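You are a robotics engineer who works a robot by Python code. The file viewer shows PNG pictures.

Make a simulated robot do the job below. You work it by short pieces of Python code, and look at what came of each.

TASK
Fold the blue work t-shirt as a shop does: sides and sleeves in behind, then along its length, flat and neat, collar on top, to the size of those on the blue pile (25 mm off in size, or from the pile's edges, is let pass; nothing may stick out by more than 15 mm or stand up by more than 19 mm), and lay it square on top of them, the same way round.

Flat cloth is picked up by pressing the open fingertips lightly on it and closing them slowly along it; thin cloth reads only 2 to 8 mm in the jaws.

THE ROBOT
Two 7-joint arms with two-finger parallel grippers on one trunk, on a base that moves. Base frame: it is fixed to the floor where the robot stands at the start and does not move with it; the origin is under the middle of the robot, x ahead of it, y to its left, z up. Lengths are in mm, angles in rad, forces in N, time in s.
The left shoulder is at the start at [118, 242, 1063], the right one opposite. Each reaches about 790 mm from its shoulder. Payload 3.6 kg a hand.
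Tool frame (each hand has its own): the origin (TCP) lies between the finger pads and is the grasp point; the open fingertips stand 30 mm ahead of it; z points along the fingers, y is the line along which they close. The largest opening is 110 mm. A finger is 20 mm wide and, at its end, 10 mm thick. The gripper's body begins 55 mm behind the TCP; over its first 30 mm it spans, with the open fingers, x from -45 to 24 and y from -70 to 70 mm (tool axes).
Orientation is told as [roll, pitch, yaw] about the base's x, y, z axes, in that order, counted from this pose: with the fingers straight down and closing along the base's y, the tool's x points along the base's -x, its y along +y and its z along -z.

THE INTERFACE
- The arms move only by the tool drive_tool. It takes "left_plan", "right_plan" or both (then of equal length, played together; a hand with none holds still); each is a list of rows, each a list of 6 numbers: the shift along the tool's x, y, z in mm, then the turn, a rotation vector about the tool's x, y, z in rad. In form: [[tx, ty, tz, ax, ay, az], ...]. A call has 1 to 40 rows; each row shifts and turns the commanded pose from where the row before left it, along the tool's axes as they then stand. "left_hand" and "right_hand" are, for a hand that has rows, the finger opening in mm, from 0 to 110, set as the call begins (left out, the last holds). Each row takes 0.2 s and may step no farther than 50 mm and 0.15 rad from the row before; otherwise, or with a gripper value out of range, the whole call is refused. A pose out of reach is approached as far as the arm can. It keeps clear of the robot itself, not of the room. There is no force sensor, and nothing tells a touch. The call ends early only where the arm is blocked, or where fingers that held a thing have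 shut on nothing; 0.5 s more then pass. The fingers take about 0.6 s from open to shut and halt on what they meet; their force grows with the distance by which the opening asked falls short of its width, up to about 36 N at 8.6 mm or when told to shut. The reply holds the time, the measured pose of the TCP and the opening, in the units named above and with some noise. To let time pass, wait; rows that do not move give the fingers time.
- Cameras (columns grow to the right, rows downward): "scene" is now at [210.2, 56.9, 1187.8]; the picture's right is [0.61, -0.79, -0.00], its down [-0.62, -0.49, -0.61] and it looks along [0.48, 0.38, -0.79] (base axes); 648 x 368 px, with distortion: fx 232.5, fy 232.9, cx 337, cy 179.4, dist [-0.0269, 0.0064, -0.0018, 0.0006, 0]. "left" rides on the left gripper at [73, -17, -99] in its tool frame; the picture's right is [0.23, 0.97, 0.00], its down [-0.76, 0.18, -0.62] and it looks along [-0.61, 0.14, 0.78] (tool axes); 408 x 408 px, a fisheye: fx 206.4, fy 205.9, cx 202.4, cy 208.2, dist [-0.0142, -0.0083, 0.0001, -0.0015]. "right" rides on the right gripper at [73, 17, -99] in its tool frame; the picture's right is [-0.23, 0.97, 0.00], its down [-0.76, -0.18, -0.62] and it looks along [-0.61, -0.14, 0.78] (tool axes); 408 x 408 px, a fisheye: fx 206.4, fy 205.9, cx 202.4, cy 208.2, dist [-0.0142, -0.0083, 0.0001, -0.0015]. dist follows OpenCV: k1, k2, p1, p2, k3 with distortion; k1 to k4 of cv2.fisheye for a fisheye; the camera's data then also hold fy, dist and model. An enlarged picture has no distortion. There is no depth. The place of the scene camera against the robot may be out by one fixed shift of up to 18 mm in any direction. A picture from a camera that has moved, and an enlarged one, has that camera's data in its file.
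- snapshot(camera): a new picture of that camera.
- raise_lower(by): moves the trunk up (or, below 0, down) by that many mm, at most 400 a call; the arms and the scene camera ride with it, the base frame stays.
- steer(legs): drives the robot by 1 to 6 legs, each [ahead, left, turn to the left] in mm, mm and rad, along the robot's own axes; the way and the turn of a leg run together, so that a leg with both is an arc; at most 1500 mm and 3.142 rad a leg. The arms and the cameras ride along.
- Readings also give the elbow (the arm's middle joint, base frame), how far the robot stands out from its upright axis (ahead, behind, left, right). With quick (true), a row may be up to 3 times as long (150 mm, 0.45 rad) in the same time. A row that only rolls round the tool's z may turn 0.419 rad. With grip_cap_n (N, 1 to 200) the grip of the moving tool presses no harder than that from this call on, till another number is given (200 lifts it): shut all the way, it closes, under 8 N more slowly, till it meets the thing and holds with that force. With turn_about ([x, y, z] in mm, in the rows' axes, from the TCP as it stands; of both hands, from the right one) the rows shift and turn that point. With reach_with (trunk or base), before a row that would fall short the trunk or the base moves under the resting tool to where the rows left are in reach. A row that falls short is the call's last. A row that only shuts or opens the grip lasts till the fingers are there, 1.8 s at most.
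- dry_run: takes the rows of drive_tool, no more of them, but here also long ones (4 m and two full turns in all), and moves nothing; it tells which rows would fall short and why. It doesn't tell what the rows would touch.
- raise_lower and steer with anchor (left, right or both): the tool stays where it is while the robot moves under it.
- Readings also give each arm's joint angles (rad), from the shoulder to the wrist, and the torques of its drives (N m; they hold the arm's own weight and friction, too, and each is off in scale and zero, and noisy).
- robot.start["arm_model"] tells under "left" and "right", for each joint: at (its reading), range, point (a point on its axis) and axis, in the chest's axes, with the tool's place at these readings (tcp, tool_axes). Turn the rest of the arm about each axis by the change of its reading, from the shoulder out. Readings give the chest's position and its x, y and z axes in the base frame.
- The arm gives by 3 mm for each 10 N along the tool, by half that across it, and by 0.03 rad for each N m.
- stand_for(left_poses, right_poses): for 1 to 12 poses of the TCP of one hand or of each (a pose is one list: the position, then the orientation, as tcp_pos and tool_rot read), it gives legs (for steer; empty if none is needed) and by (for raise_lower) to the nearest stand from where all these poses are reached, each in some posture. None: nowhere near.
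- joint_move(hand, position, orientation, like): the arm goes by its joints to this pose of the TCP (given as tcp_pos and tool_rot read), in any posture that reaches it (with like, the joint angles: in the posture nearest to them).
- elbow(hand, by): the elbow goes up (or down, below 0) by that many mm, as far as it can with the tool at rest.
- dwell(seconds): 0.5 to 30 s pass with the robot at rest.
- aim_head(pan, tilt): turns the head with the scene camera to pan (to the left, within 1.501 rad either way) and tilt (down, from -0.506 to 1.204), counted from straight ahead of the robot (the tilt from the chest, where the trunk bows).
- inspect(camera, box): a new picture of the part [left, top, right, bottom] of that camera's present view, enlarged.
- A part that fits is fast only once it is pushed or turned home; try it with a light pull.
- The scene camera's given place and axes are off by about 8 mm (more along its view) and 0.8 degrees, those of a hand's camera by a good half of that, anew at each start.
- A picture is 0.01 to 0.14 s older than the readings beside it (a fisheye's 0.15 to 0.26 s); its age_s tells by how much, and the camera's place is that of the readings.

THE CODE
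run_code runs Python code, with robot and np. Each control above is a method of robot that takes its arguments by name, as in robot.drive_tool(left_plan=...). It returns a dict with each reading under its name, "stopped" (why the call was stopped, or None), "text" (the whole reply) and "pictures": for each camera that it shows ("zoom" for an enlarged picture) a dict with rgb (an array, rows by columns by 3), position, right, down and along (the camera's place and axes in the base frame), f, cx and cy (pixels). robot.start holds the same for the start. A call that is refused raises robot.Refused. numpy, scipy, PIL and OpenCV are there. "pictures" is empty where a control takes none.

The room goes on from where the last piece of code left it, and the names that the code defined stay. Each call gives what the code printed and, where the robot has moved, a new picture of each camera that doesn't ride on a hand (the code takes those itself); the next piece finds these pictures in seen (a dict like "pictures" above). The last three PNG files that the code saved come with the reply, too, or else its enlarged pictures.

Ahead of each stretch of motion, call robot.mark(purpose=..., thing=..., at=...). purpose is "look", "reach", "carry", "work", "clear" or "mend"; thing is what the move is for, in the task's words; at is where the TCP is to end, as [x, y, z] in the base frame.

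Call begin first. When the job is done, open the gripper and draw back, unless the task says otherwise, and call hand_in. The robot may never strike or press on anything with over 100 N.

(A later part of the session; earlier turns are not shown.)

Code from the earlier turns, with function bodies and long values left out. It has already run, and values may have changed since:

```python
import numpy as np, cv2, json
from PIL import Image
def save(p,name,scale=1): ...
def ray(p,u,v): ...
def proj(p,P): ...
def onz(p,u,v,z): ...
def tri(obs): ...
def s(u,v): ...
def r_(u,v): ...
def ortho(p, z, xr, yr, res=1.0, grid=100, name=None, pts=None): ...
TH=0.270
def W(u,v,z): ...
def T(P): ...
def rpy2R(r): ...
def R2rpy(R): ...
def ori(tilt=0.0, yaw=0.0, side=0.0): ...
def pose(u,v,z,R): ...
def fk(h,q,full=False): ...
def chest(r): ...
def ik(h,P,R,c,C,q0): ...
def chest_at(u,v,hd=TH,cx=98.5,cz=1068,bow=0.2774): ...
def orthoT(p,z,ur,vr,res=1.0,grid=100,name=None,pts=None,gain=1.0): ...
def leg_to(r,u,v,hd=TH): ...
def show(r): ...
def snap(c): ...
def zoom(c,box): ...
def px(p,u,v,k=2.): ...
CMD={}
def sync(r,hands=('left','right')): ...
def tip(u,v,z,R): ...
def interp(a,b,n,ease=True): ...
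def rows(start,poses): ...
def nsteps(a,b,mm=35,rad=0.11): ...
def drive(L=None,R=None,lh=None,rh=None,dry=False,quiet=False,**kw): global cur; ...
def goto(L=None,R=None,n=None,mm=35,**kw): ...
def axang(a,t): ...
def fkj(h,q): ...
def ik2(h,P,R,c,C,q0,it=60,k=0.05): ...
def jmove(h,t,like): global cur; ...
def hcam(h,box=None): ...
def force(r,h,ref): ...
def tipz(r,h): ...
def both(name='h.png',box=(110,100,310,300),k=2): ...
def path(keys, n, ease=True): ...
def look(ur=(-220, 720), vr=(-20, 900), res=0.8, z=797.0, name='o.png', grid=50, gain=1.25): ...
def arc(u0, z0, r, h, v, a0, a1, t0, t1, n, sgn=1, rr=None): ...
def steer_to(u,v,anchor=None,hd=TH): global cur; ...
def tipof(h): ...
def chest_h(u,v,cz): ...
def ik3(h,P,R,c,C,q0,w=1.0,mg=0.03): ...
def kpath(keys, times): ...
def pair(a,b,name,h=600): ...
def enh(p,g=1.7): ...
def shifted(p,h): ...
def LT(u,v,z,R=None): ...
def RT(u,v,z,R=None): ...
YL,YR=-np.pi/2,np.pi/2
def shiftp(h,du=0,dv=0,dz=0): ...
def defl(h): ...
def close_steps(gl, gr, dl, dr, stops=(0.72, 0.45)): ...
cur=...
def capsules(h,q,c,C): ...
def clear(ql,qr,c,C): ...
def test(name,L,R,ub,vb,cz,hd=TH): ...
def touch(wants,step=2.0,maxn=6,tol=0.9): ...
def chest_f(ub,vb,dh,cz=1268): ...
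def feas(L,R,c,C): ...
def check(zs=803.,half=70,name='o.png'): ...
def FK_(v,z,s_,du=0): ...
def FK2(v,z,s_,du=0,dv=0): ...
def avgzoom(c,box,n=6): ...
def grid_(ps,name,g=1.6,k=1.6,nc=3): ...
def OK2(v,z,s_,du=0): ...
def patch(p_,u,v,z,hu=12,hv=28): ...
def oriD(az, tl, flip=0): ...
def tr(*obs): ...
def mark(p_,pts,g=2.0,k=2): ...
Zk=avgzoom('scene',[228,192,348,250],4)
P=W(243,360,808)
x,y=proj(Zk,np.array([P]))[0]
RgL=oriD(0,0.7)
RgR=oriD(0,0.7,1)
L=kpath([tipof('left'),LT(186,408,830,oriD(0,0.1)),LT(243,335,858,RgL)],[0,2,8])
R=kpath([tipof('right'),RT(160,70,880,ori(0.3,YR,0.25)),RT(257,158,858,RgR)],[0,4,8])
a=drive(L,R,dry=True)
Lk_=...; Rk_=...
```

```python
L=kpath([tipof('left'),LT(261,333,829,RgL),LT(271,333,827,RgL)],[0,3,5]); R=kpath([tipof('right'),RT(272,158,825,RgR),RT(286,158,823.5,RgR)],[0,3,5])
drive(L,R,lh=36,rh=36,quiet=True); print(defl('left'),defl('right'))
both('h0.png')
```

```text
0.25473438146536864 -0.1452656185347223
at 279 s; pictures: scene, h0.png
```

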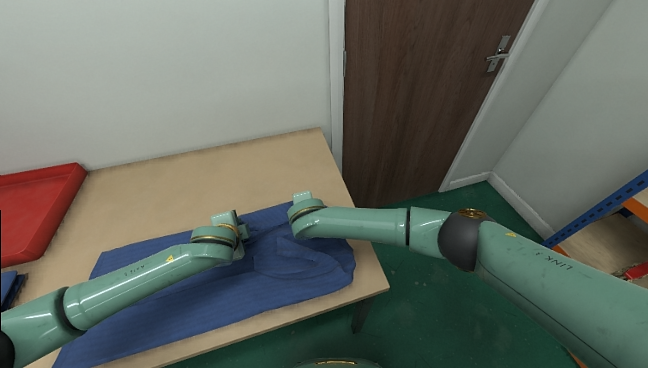

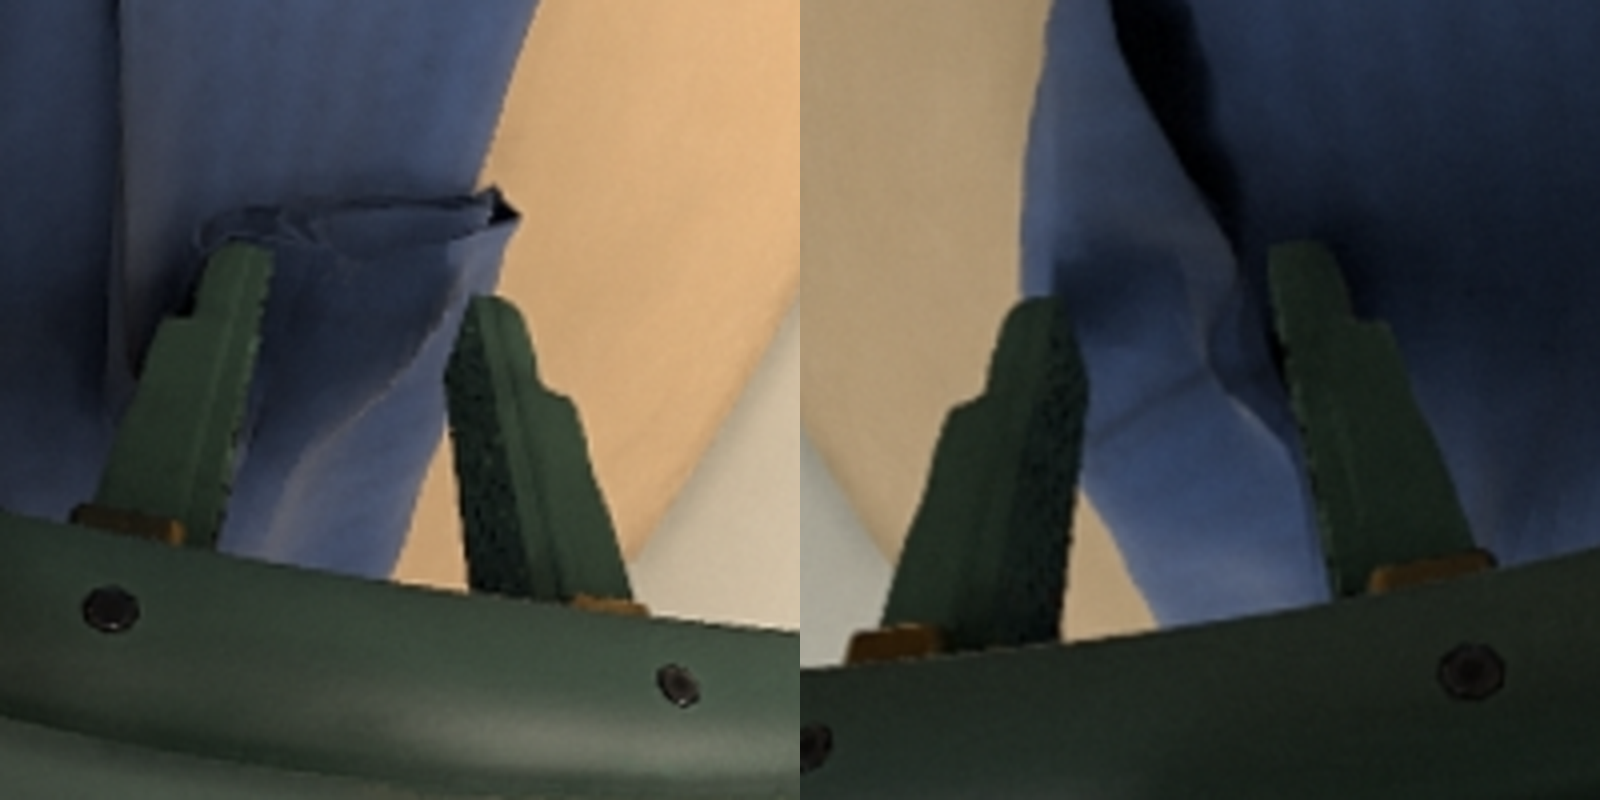

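```python
drive([tip(*LT(273,333,822.5,RgL))],[tip(*RT(287,158,819.5,RgR))],lh=24,rh=24,quiet=True)
drive([tip(*LT(274,333,818,RgL))],[tip(*RT(288,158,815.5,RgR))],lh=13,rh=13,quiet=True); print(defl('left'),defl('right'))
both('h0.png')
```

```text
0.05473438146532317 -0.24526561853463136
at 281 s; pictures: scene, h0.png
```

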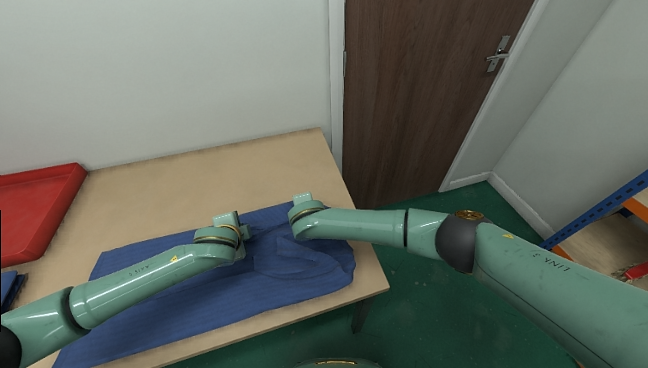

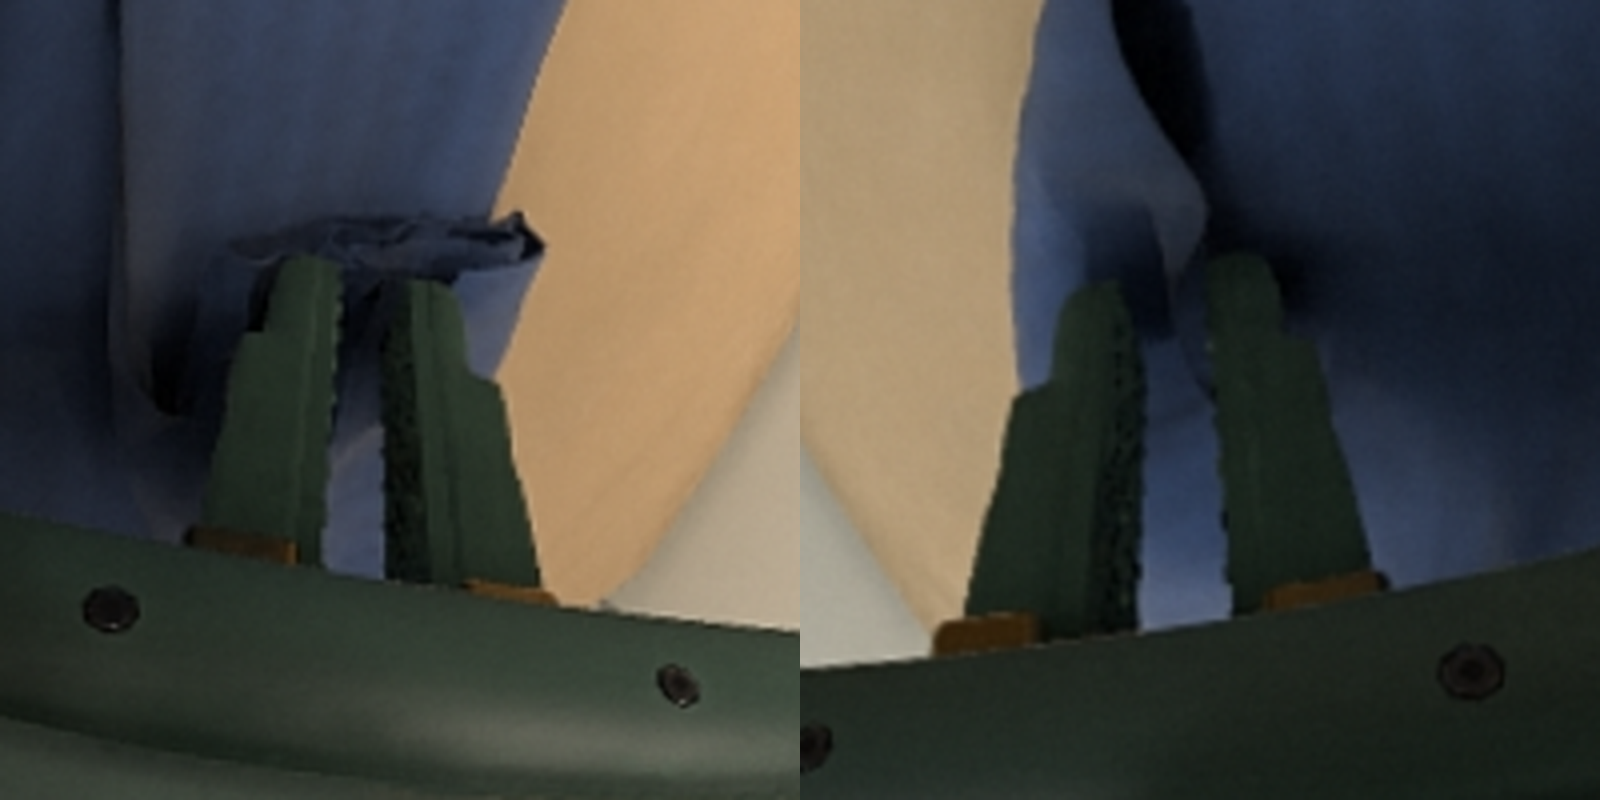

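```python
Lk=avgzoom('left',[155,125,245,215],4); Image.fromarray(mark(Lk,[],3.2,2.2)).save('h0.png')
```

```text
at 281 s; pictures: h0.png
```

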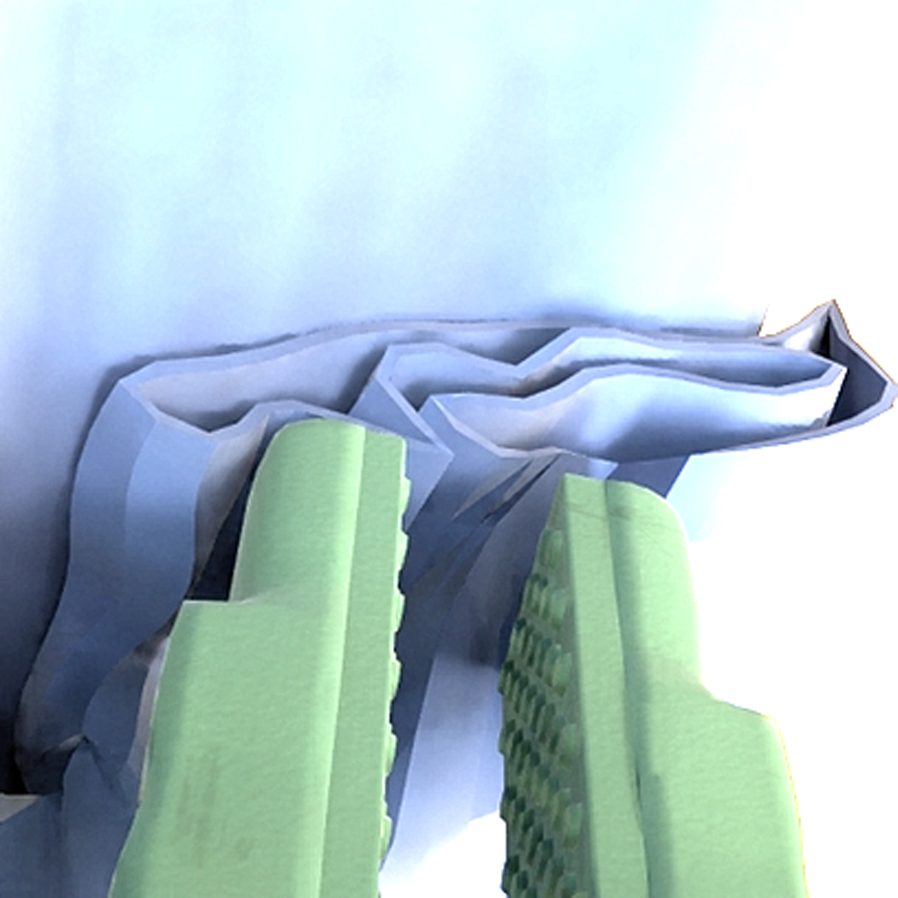

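```python
R1=oriD(0,0.08)
L=kpath([tipof('left'),LT(279,333,830,oriD(0,0.4)),LT(287,333,826,R1),LT(287,333,811,R1)],[0,3,6,8])
R=kpath([tipof('right'),RT(289,158,812.5,RgR),RT(289,158,812.5,RgR)],[0,2,8])
drive(L,R,lh=32,rh=0); print(defl('left'))
Lk=avgzoom('left',[145,115,265,235],2); Image.fromarray(mark(Lk,[],2.6,2)).save('h0.png')
```

```text
t 282.7 stop None base [-254.7  211.3] -0.3 chest [-228.9  203.5 1269.5] bow 0.084
  left tcp [273.  337.8 844.1] tip [275.5 337.8 814.2] rot [ 0.082  0.    -1.571] gap 31.8 q [ 0.72  0.7  -0.94  1.55  1.38 -1.74 -0.08] tq [8.43, 3.64, 7.1, 2.92, -0.11, 0.08, -0.07]
  right tcp [247.5 152.8 833.6] tip [266.9 152.8 810.7] rot [-0.702  0.002  1.575] gap 1.8 q [ 0.97 -0.03 -1.62  1.18  0.56 -1.19  0.06] tq [15.24, -5.63, 4.1, 4.16, -0.66, 0.05, 0.08]
0.6959488109214362
at 283 s; pictures: scene, h0.png
```

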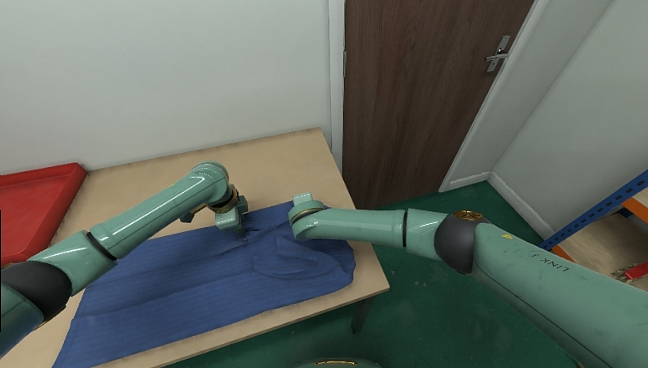

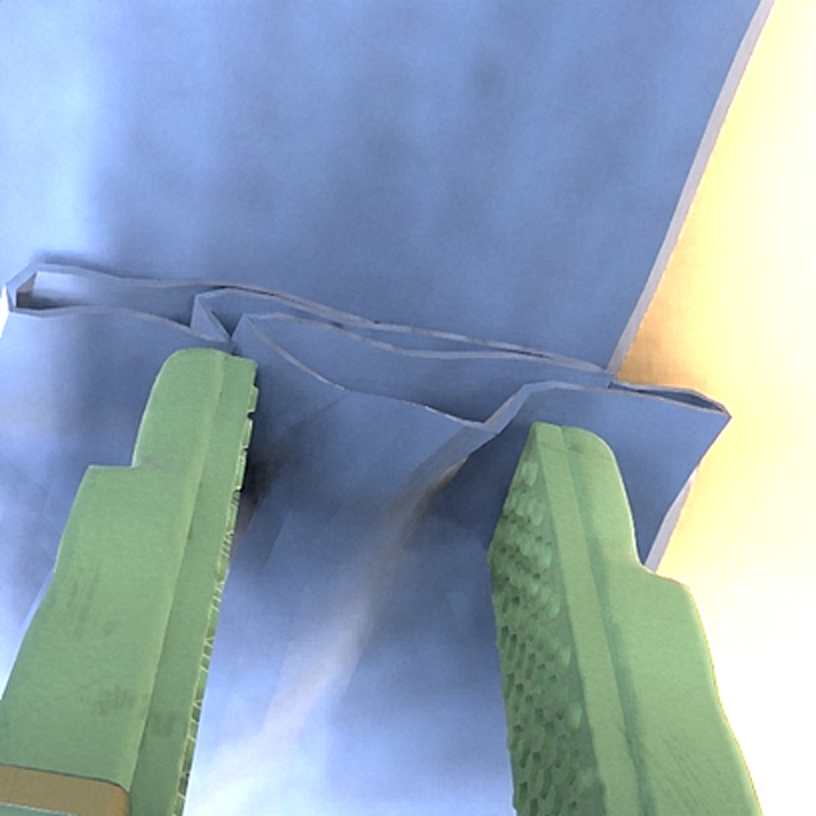

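```python
for g_,du in ((22,-5),(12,-5)):
    drive([shiftp('left',du=du)],None,lh=g_,quiet=True)
drive([shiftp('left',du=-4)]*2,None,lh=0,quiet=True); print(cur['left_finger_gap'],cur['right_finger_gap'])
robot.mark(purpose='mend',thing='blue work t-shirt: lay the far sleeve flat across the back',at=list(tip(*LT(135,213,822,oriD(1.0,0.5)))[0]))
L=kpath([tipof('left'),LT(245,308,858,oriD(0.25,0.25)),LT(180,255,858,oriD(0.7,0.42)),LT(140,218,832,oriD(1.0,0.5))],[0,4,8,12])
R=kpath([tipof('right'),RT(284,142,838,oriD(0.25,0.65,1)),RT(281,122,836,oriD(0.7,0.55,1)),RT(281,113,822,oriD(1.0,0.5,1))],[0,4,8,12])
a=drive(L,R,dry=True)
if 'every row' in a['text'] and cur['left_finger_gap']>1.2:
    drive(L,R)
    pair(enh(hcam('left'),1.6),enh(hcam('right'),1.5),'h1.png',750)
    Z=look(ur=(0,360),vr=(0,530),res=0.45,z=808.,grid=20,gain=1.8)
```

```text
4.8 1.8
every row is in reach
t 288.4 stop None base [-254.7  211.3] -0.3 chest [-229.2  203.8 1268.9] bow 0.084
  left tcp [120.4 210.8 861.2] tip [128.1 222.9 834.8] rot [ 0.497  0.002 -0.569] gap 4.5 q [ 0.97  0.29 -1.58  1.73  1.71 -2.54  2.19] tq [8.81, -3.12, 6.85, 3.38, -0.06, -0.32, 0.03]
  right tcp [251.2  95.6 845.8] tip [258.9 107.9 819.5] rot [-0.505 -0.004  2.577] gap 1.8 q [ 1.22  0.14 -1.73  1.05  1.72 -0.82 -1.8 ] tq [18.45, -2.9, 4.77, 2.18, 0.0, 0.3, 0.12]
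at 288 s; pictures: scene, h1.png, o.png
```

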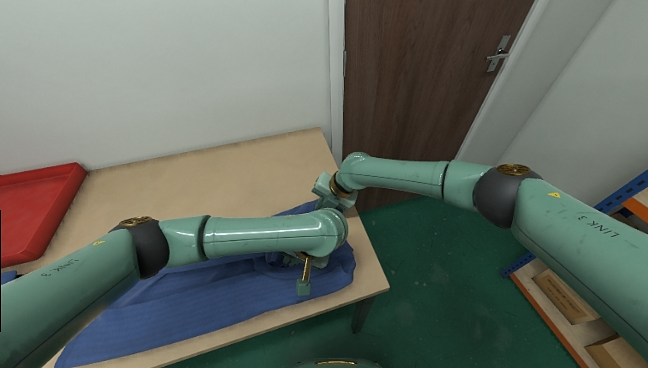

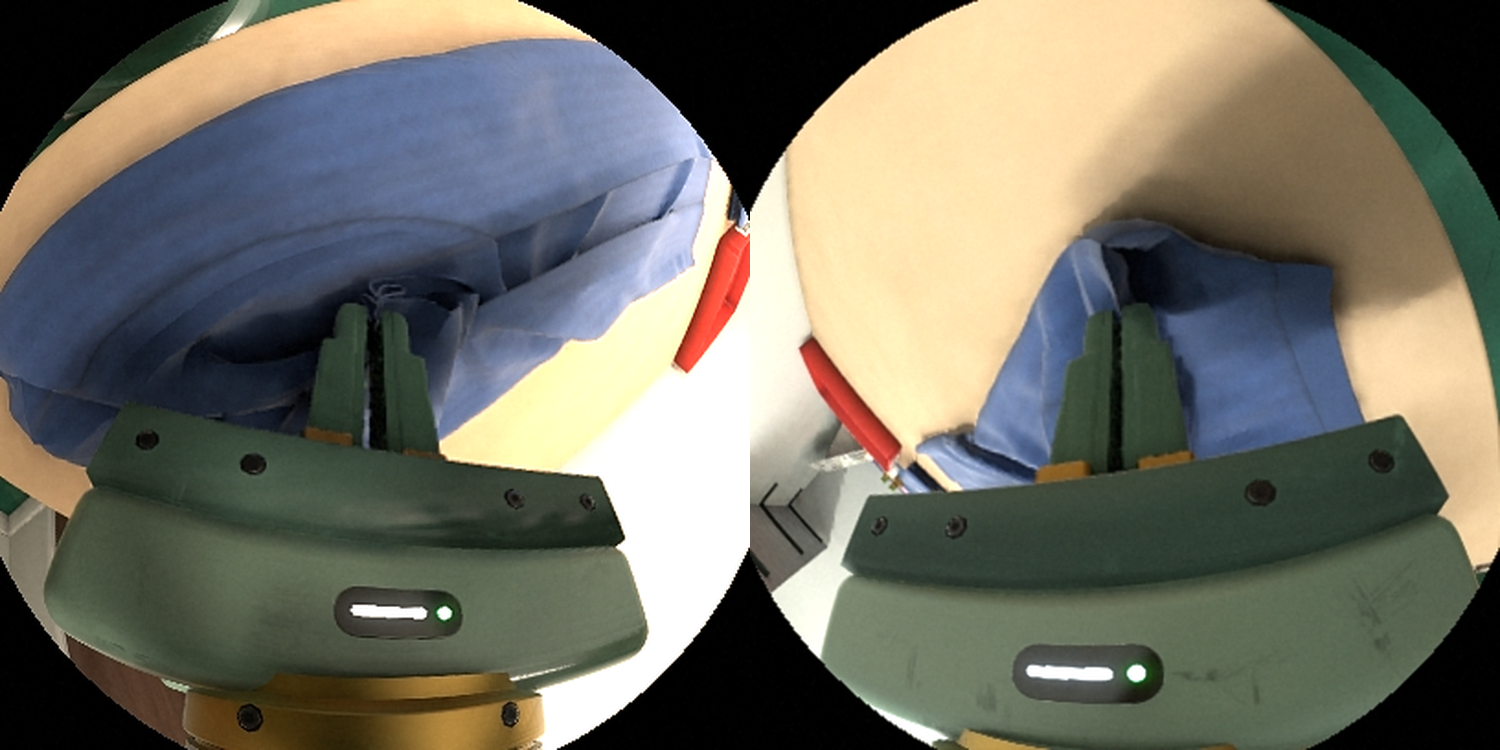

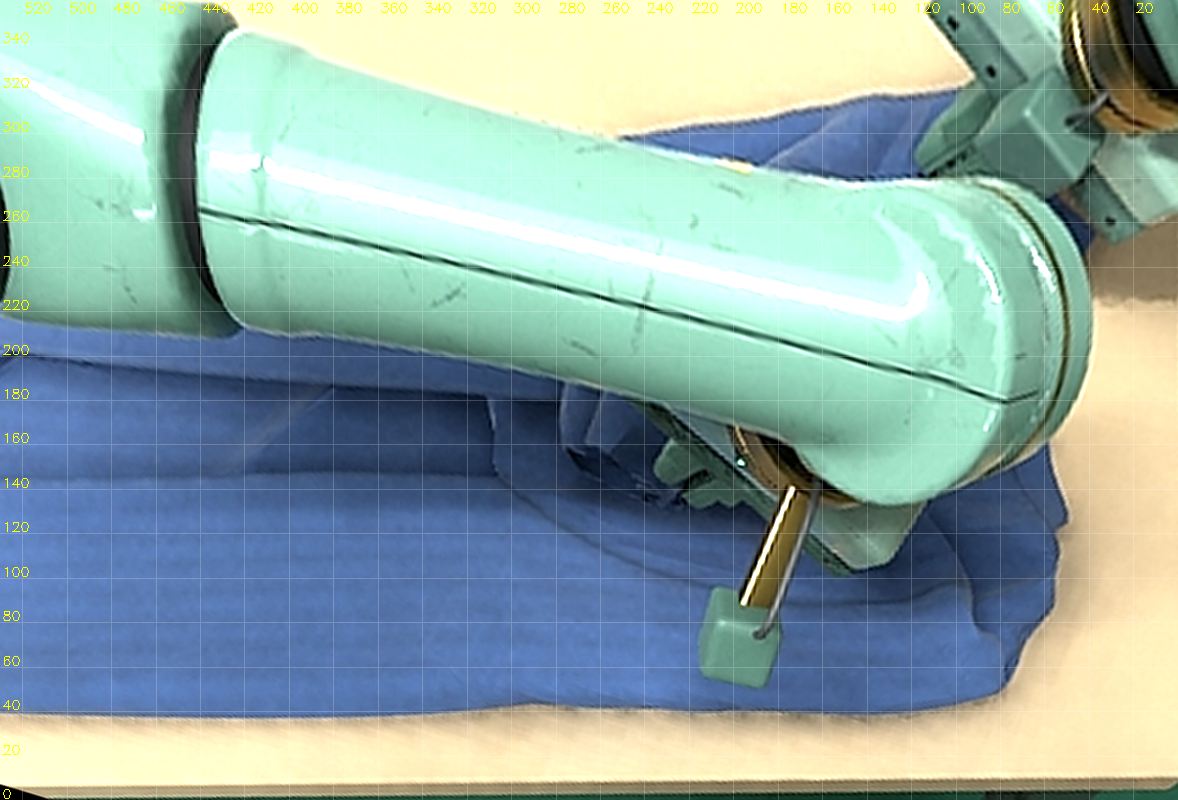

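```python
Lk=avgzoom('left',[150,60,408,260],3); Lk_=shifted(Lk,'left')
Image.fromarray(mark(Lk,[],2.0,2.4)).save('h0.png')
a=orthoT(shifted(hcam('left'),'left'),806,(0,360),(150,800),0.8,grid=20,gain=1.8)
Z=look(ur=(0,360),vr=(150,800),res=0.8,z=806.,grid=20,gain=1.8); b=np.array(Image.open('o.png'))
Image.fromarray(np.vstack([a,b])).save('o.png')
```

```text
at 288 s; pictures: h0.png, o.png
```

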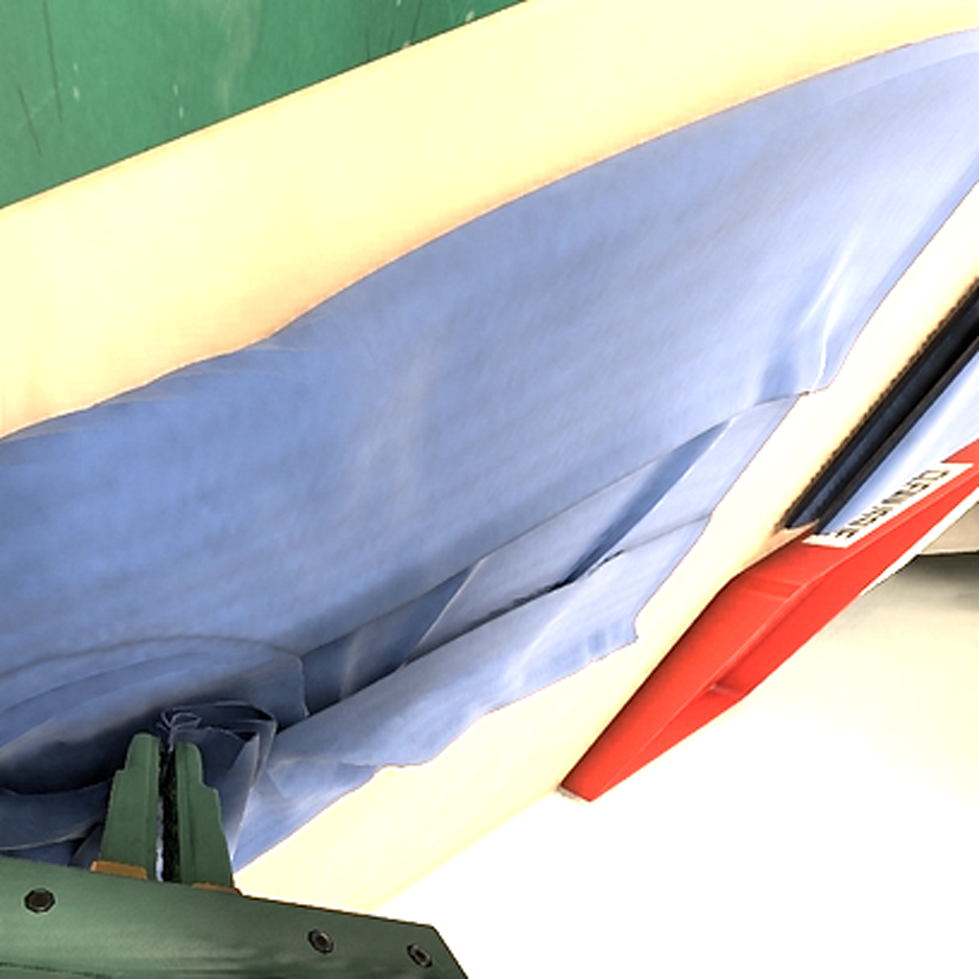

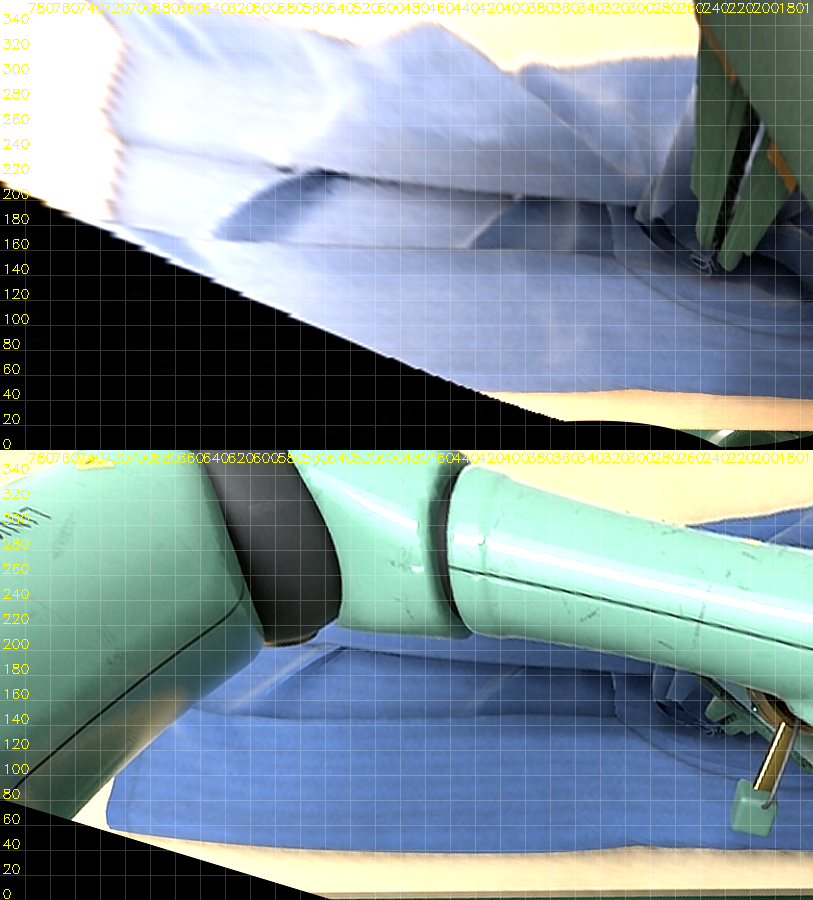

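```python
robot.mark(purpose='mend',thing='blue work t-shirt: re-lay the far flap, pulled too far in',at=list(tip(*LT(195,266,835,oriD(0.7,0.45)))[0]))
L=kpath([tipof('left'),LT(215,238,890,oriD(0.7,0.35)),LT(325,255,905,oriD(0.35,0.15)),LT(255,265,880,oriD(0.5,0.3)),LT(200,268,838,oriD(0.65,0.45))],[0,4,9,13,16])
a=drive(L,None,dry=True)
if 'every row' in a['text']:
    drive(L[:9],None)
    save(zoom('scene',[60,150,380,368]),'s.png',2)
    pair(enh(hcam('left'),1.6),enh(hcam('right'),1.5),'h1.png',750)
Lrest=L[9:]
```

```text
every row is in reach
t 290.7 stop None base [-254.7  211.3] -0.3 chest [-229.3  203.6 1269.4] bow 0.084
  left tcp [309.3 258.4 936.9] tip [313.6 259.8 907.2] rot [ 0.15  -0.004 -1.216] gap 4.3 q [ 1.05  0.55 -1.11  1.49  1.56 -1.98  0.52] tq [11.02, 1.03, 8.31, 2.64, -0.09, -0.08, -0.1]
  right tcp [250.8  96.  846.3] tip [258.5 108.3 820.1] rot [-0.506 -0.004  2.575] gap 1.8 q [ 1.22  0.14 -1.73  1.05  1.72 -0.82 -1.79] tq [18.27, -1.8, 4.52, 2.12, -0.02, 0.28, 0.08]
at 291 s; pictures: scene, s.png, h1.png
```

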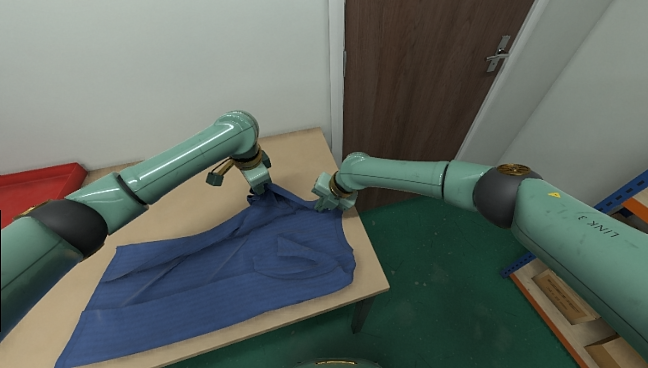

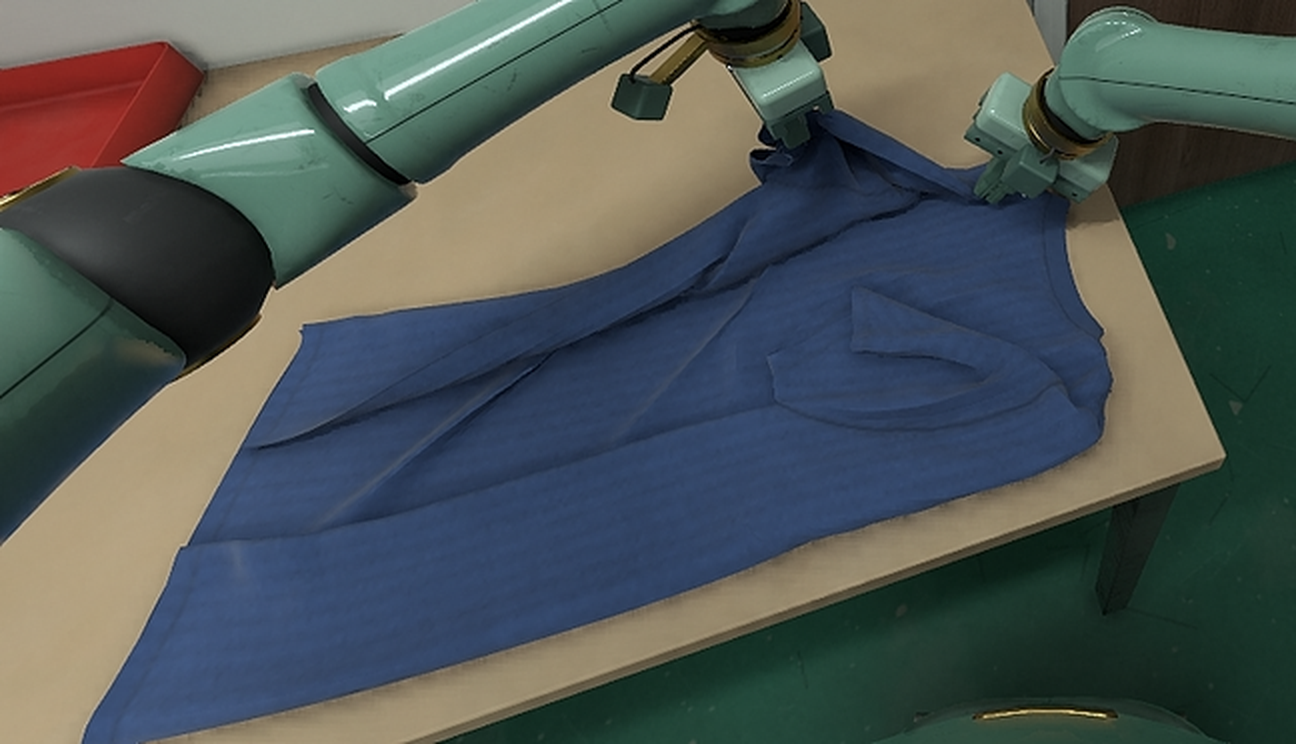

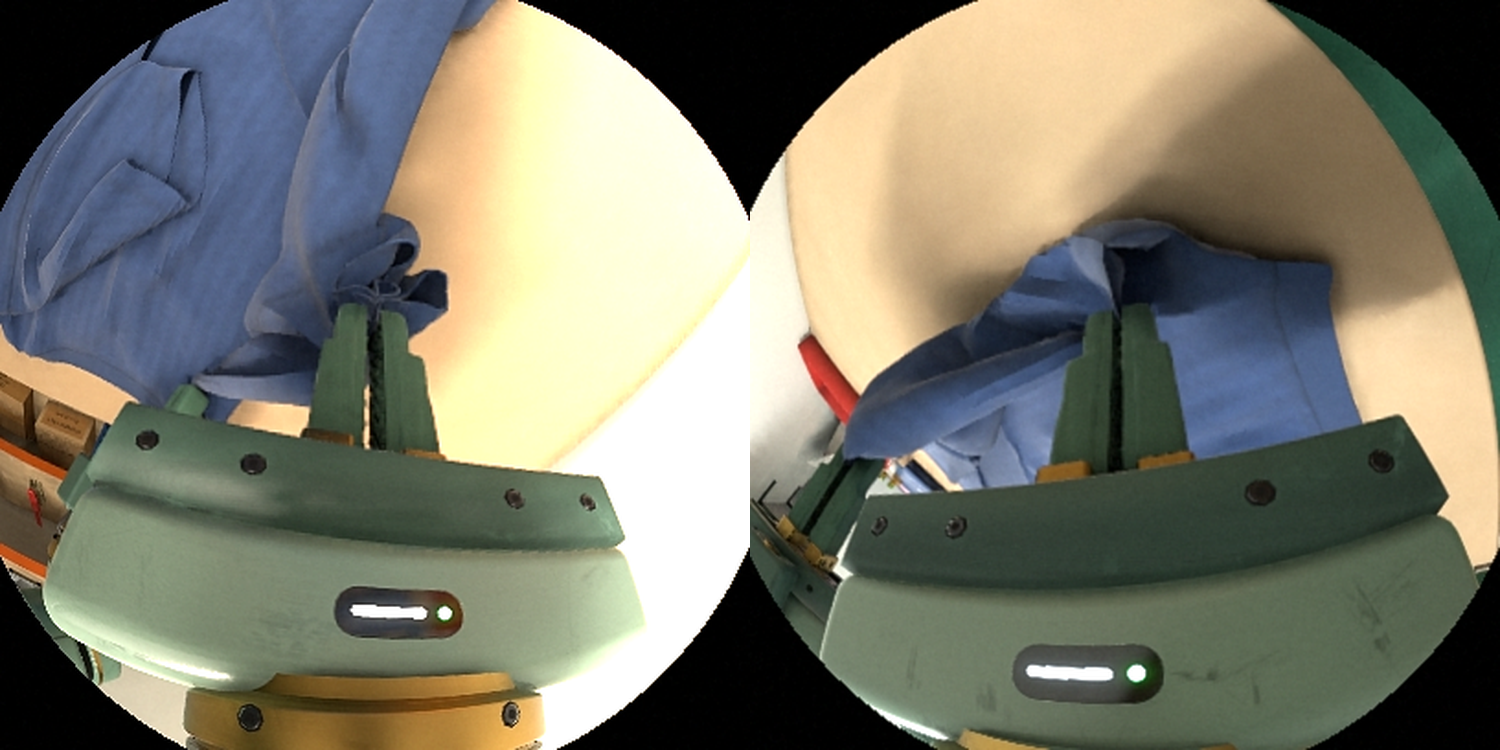

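```python
Z=look(ur=(0,420),vr=(0,780),res=0.55,z=804.,grid=20,gain=1.9)
a=orthoT(shifted(hcam('left'),'left'),803,(100,420),(100,560),0.5,grid=20,gain=1.7); Image.fromarray(a).save('h0.png')
```

```text
at 291 s; pictures: o.png, h0.png
```

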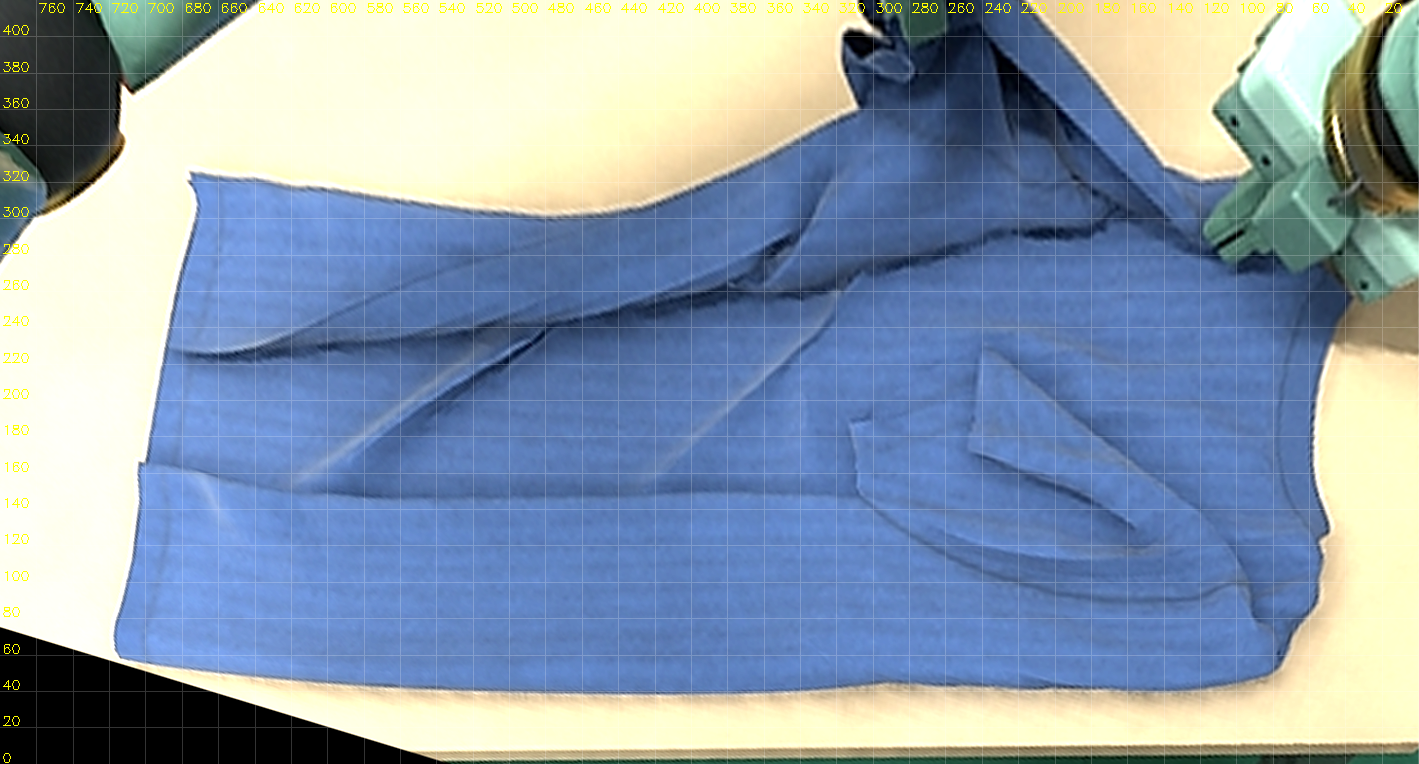

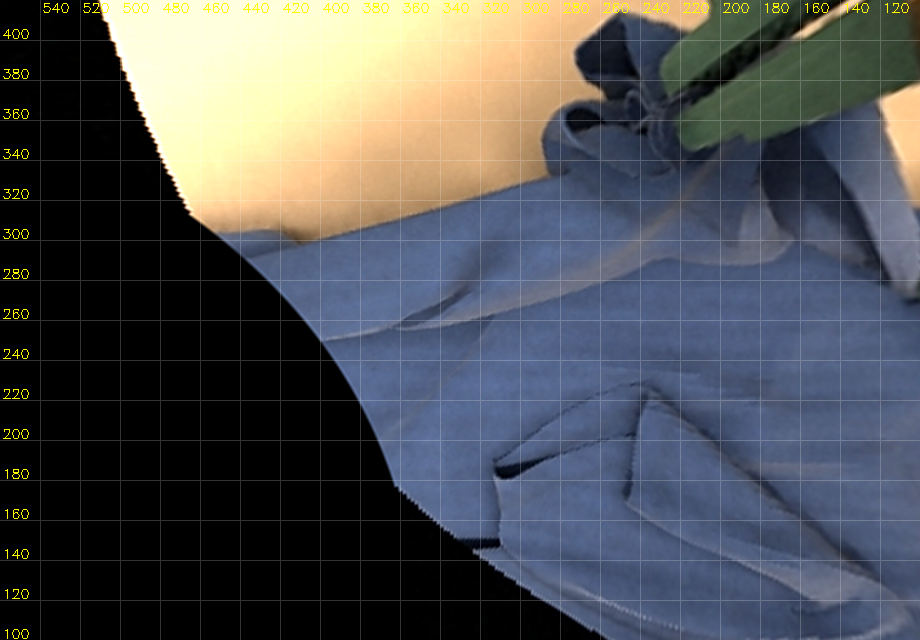

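```python
L=kpath([tipof('left'),LT(262,272,880,oriD(0.45,0.25)),LT(208,274,836,oriD(0.55,0.35))],[0,3,7])
drive(L,None)
pair(enh(hcam('left'),1.6),enh(hcam('right'),1.5),'h1.png',750)
Z=look(ur=(0,420),vr=(0,780),res=0.55,z=806.,grid=20,gain=1.9)
a=orthoT(shifted(hcam('left'),'left'),806,(100,420),(100,560),0.5,grid=20,gain=1.7); Image.fromarray(a).save('h0.png')
```

```text
t 292.9 stop None base [-254.7  211.3] -0.3 chest [-229.4  203.7 1270. ] bow 0.084
  left tcp [187.  273.  867.2] tip [195.7 278.5 839. ] rot [ 0.351  0.002 -1.017] gap 4.2 q [ 0.82  0.61 -1.3   1.89  1.27 -2.11  1.18] tq [8.58, 0.95, 6.74, 3.64, -0.24, -0.35, -0.02]
  right tcp [250.2  96.  846.3] tip [257.9 108.4 820.1] rot [-0.506 -0.004  2.575] gap 1.8 q [ 1.22  0.14 -1.73  1.05  1.72 -0.82 -1.8 ] tq [18.69, -1.64, 4.74, 2.18, -0.02, 0.33, 0.06]
at 295 s; pictures: scene, h1.png, o.png, h0.png
```

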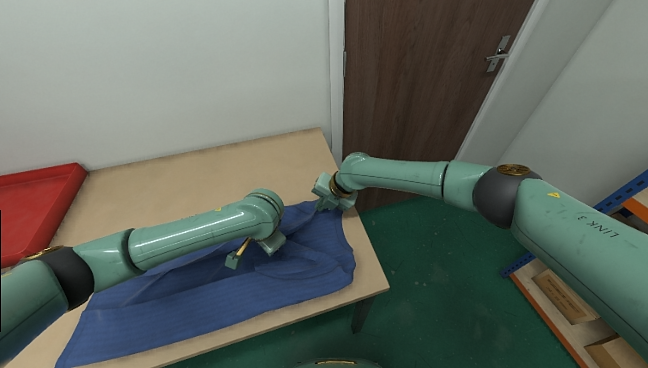

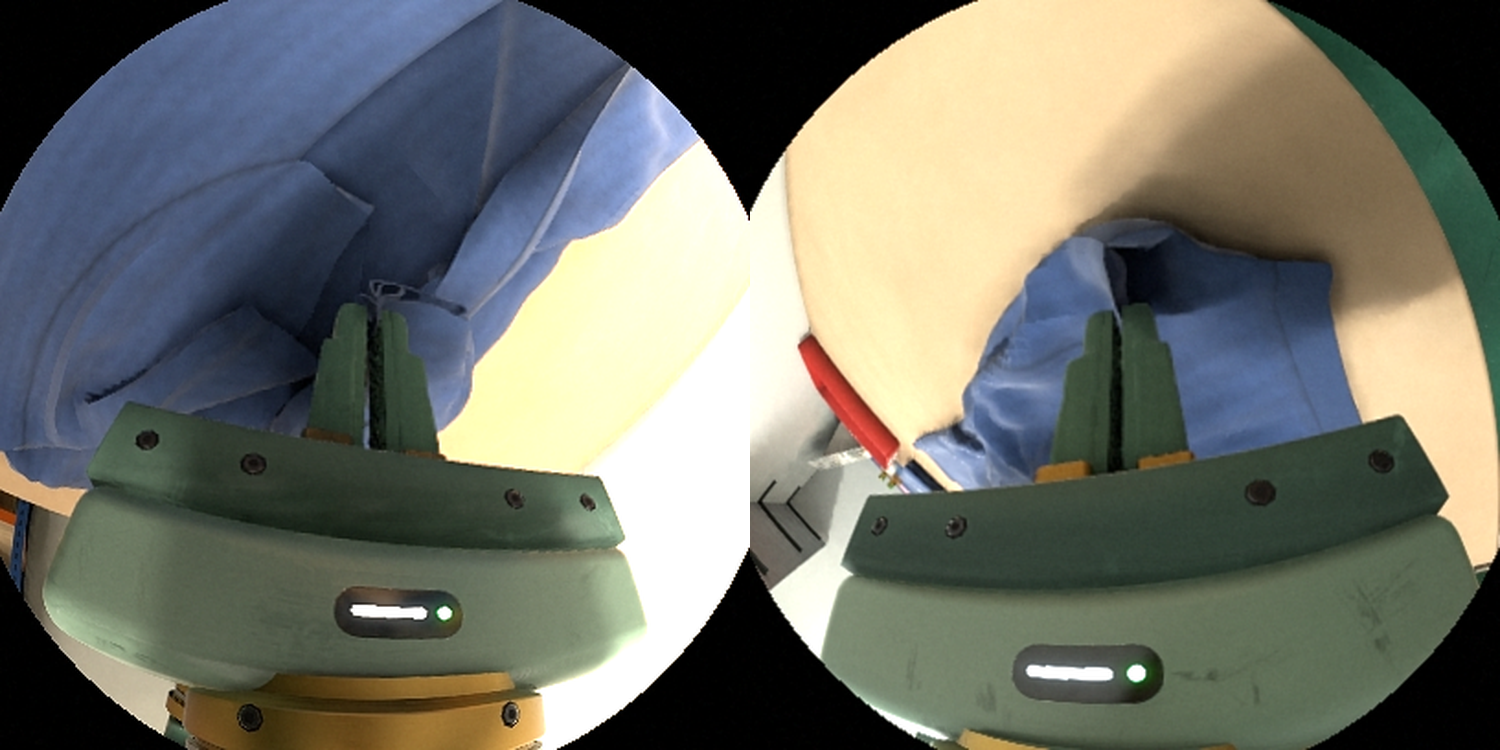

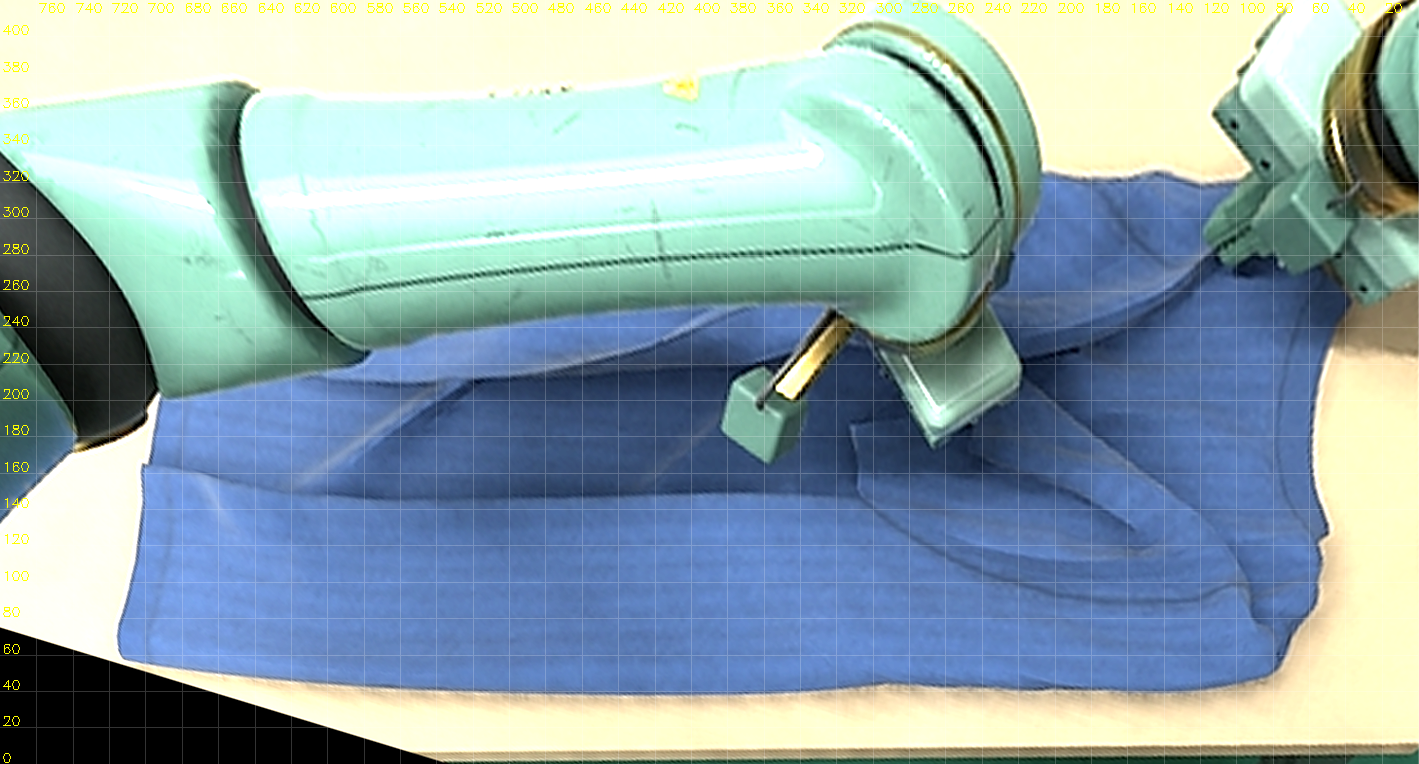

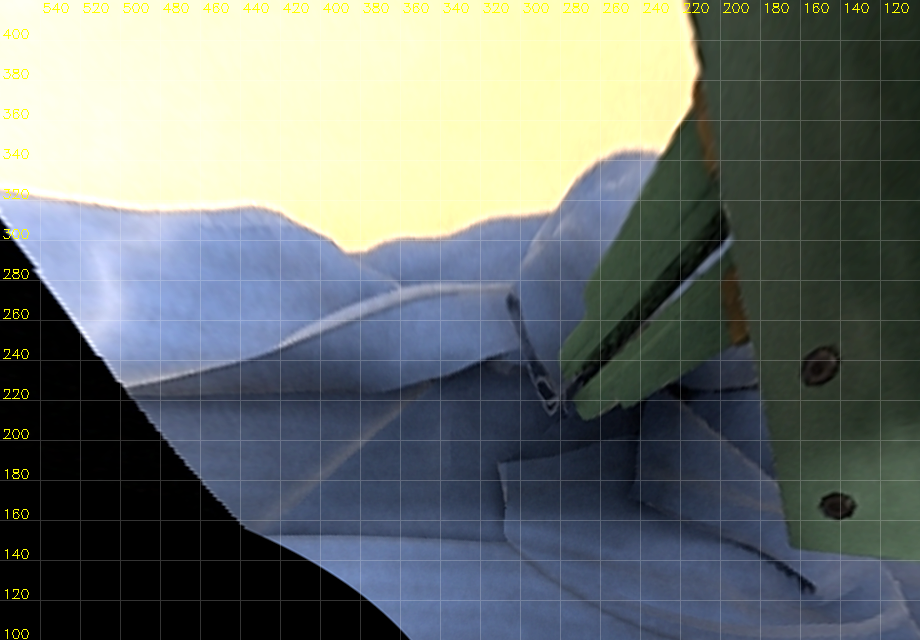

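```python
drive(kpath([tipof('left'),LT(195,272,826,oriD(0.55,0.35))],[0,2]),None,quiet=True)
robot.mark(purpose='clear',thing='blue work t-shirt',at=list(tip(*LT(185,275,880,oriD(0.5,0.3)))[0]))
drive([CMD['left']]*2,None,lh=26,quiet=True)
robot.mark(purpose='mend',thing='blue work t-shirt: far hem corner, to draw the strip straight',at=list(tip(*LT(275,655,804,oriD(0,0)))[0]))
L=kpath([tipof('left'),LT(180,275,870,oriD(0.5,0.3)),LT(230,480,900,oriD(0.2,0.15)),LT(272,645,845,oriD(0,0.0))],[0,2,8,13])
a=drive(L,None,dry=True); print(feas(LT(275,705,803,oriD(0,0)),tipof('right'),*chest_f(-254.7,211.3,-0.3)))
if 'every row' in a['text']:
    drive(L[:2],None,quiet=True); drive(L[2:],None,lh=62)
    Z=look(ur=(0,420),vr=(0,780),res=0.55,z=806.,grid=20,gain=1.9)
    check(803,90,'h0.png')
```

```text
every row is in reach
True
t 301.2 stop None base [-254.7  211.3] -0.3 chest [-229.7  203.6 1270. ] bow 0.083
  left tcp [259.2 650.5 878.6] tip [259.1 650.4 848.6] rot [-0.003 -0.003 -1.574] gap 62.2 q [ 0.61  1.35 -0.97  1.39  1.82 -1.32 -0.91] tq [6.21, 12.78, 7.92, -0.32, -0.07, -0.05, -0.01]
  right tcp [250.1  95.8 846.5] tip [257.8 108.1 820.3] rot [-0.506 -0.003  2.575] gap 1.8 q [ 1.22  0.14 -1.73  1.05  1.72 -0.82 -1.8 ] tq [18.04, -2.53, 4.79, 1.98, -0.03, 0.37, 0.04]
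at 301 s; pictures: scene, o.png, h0.png
```

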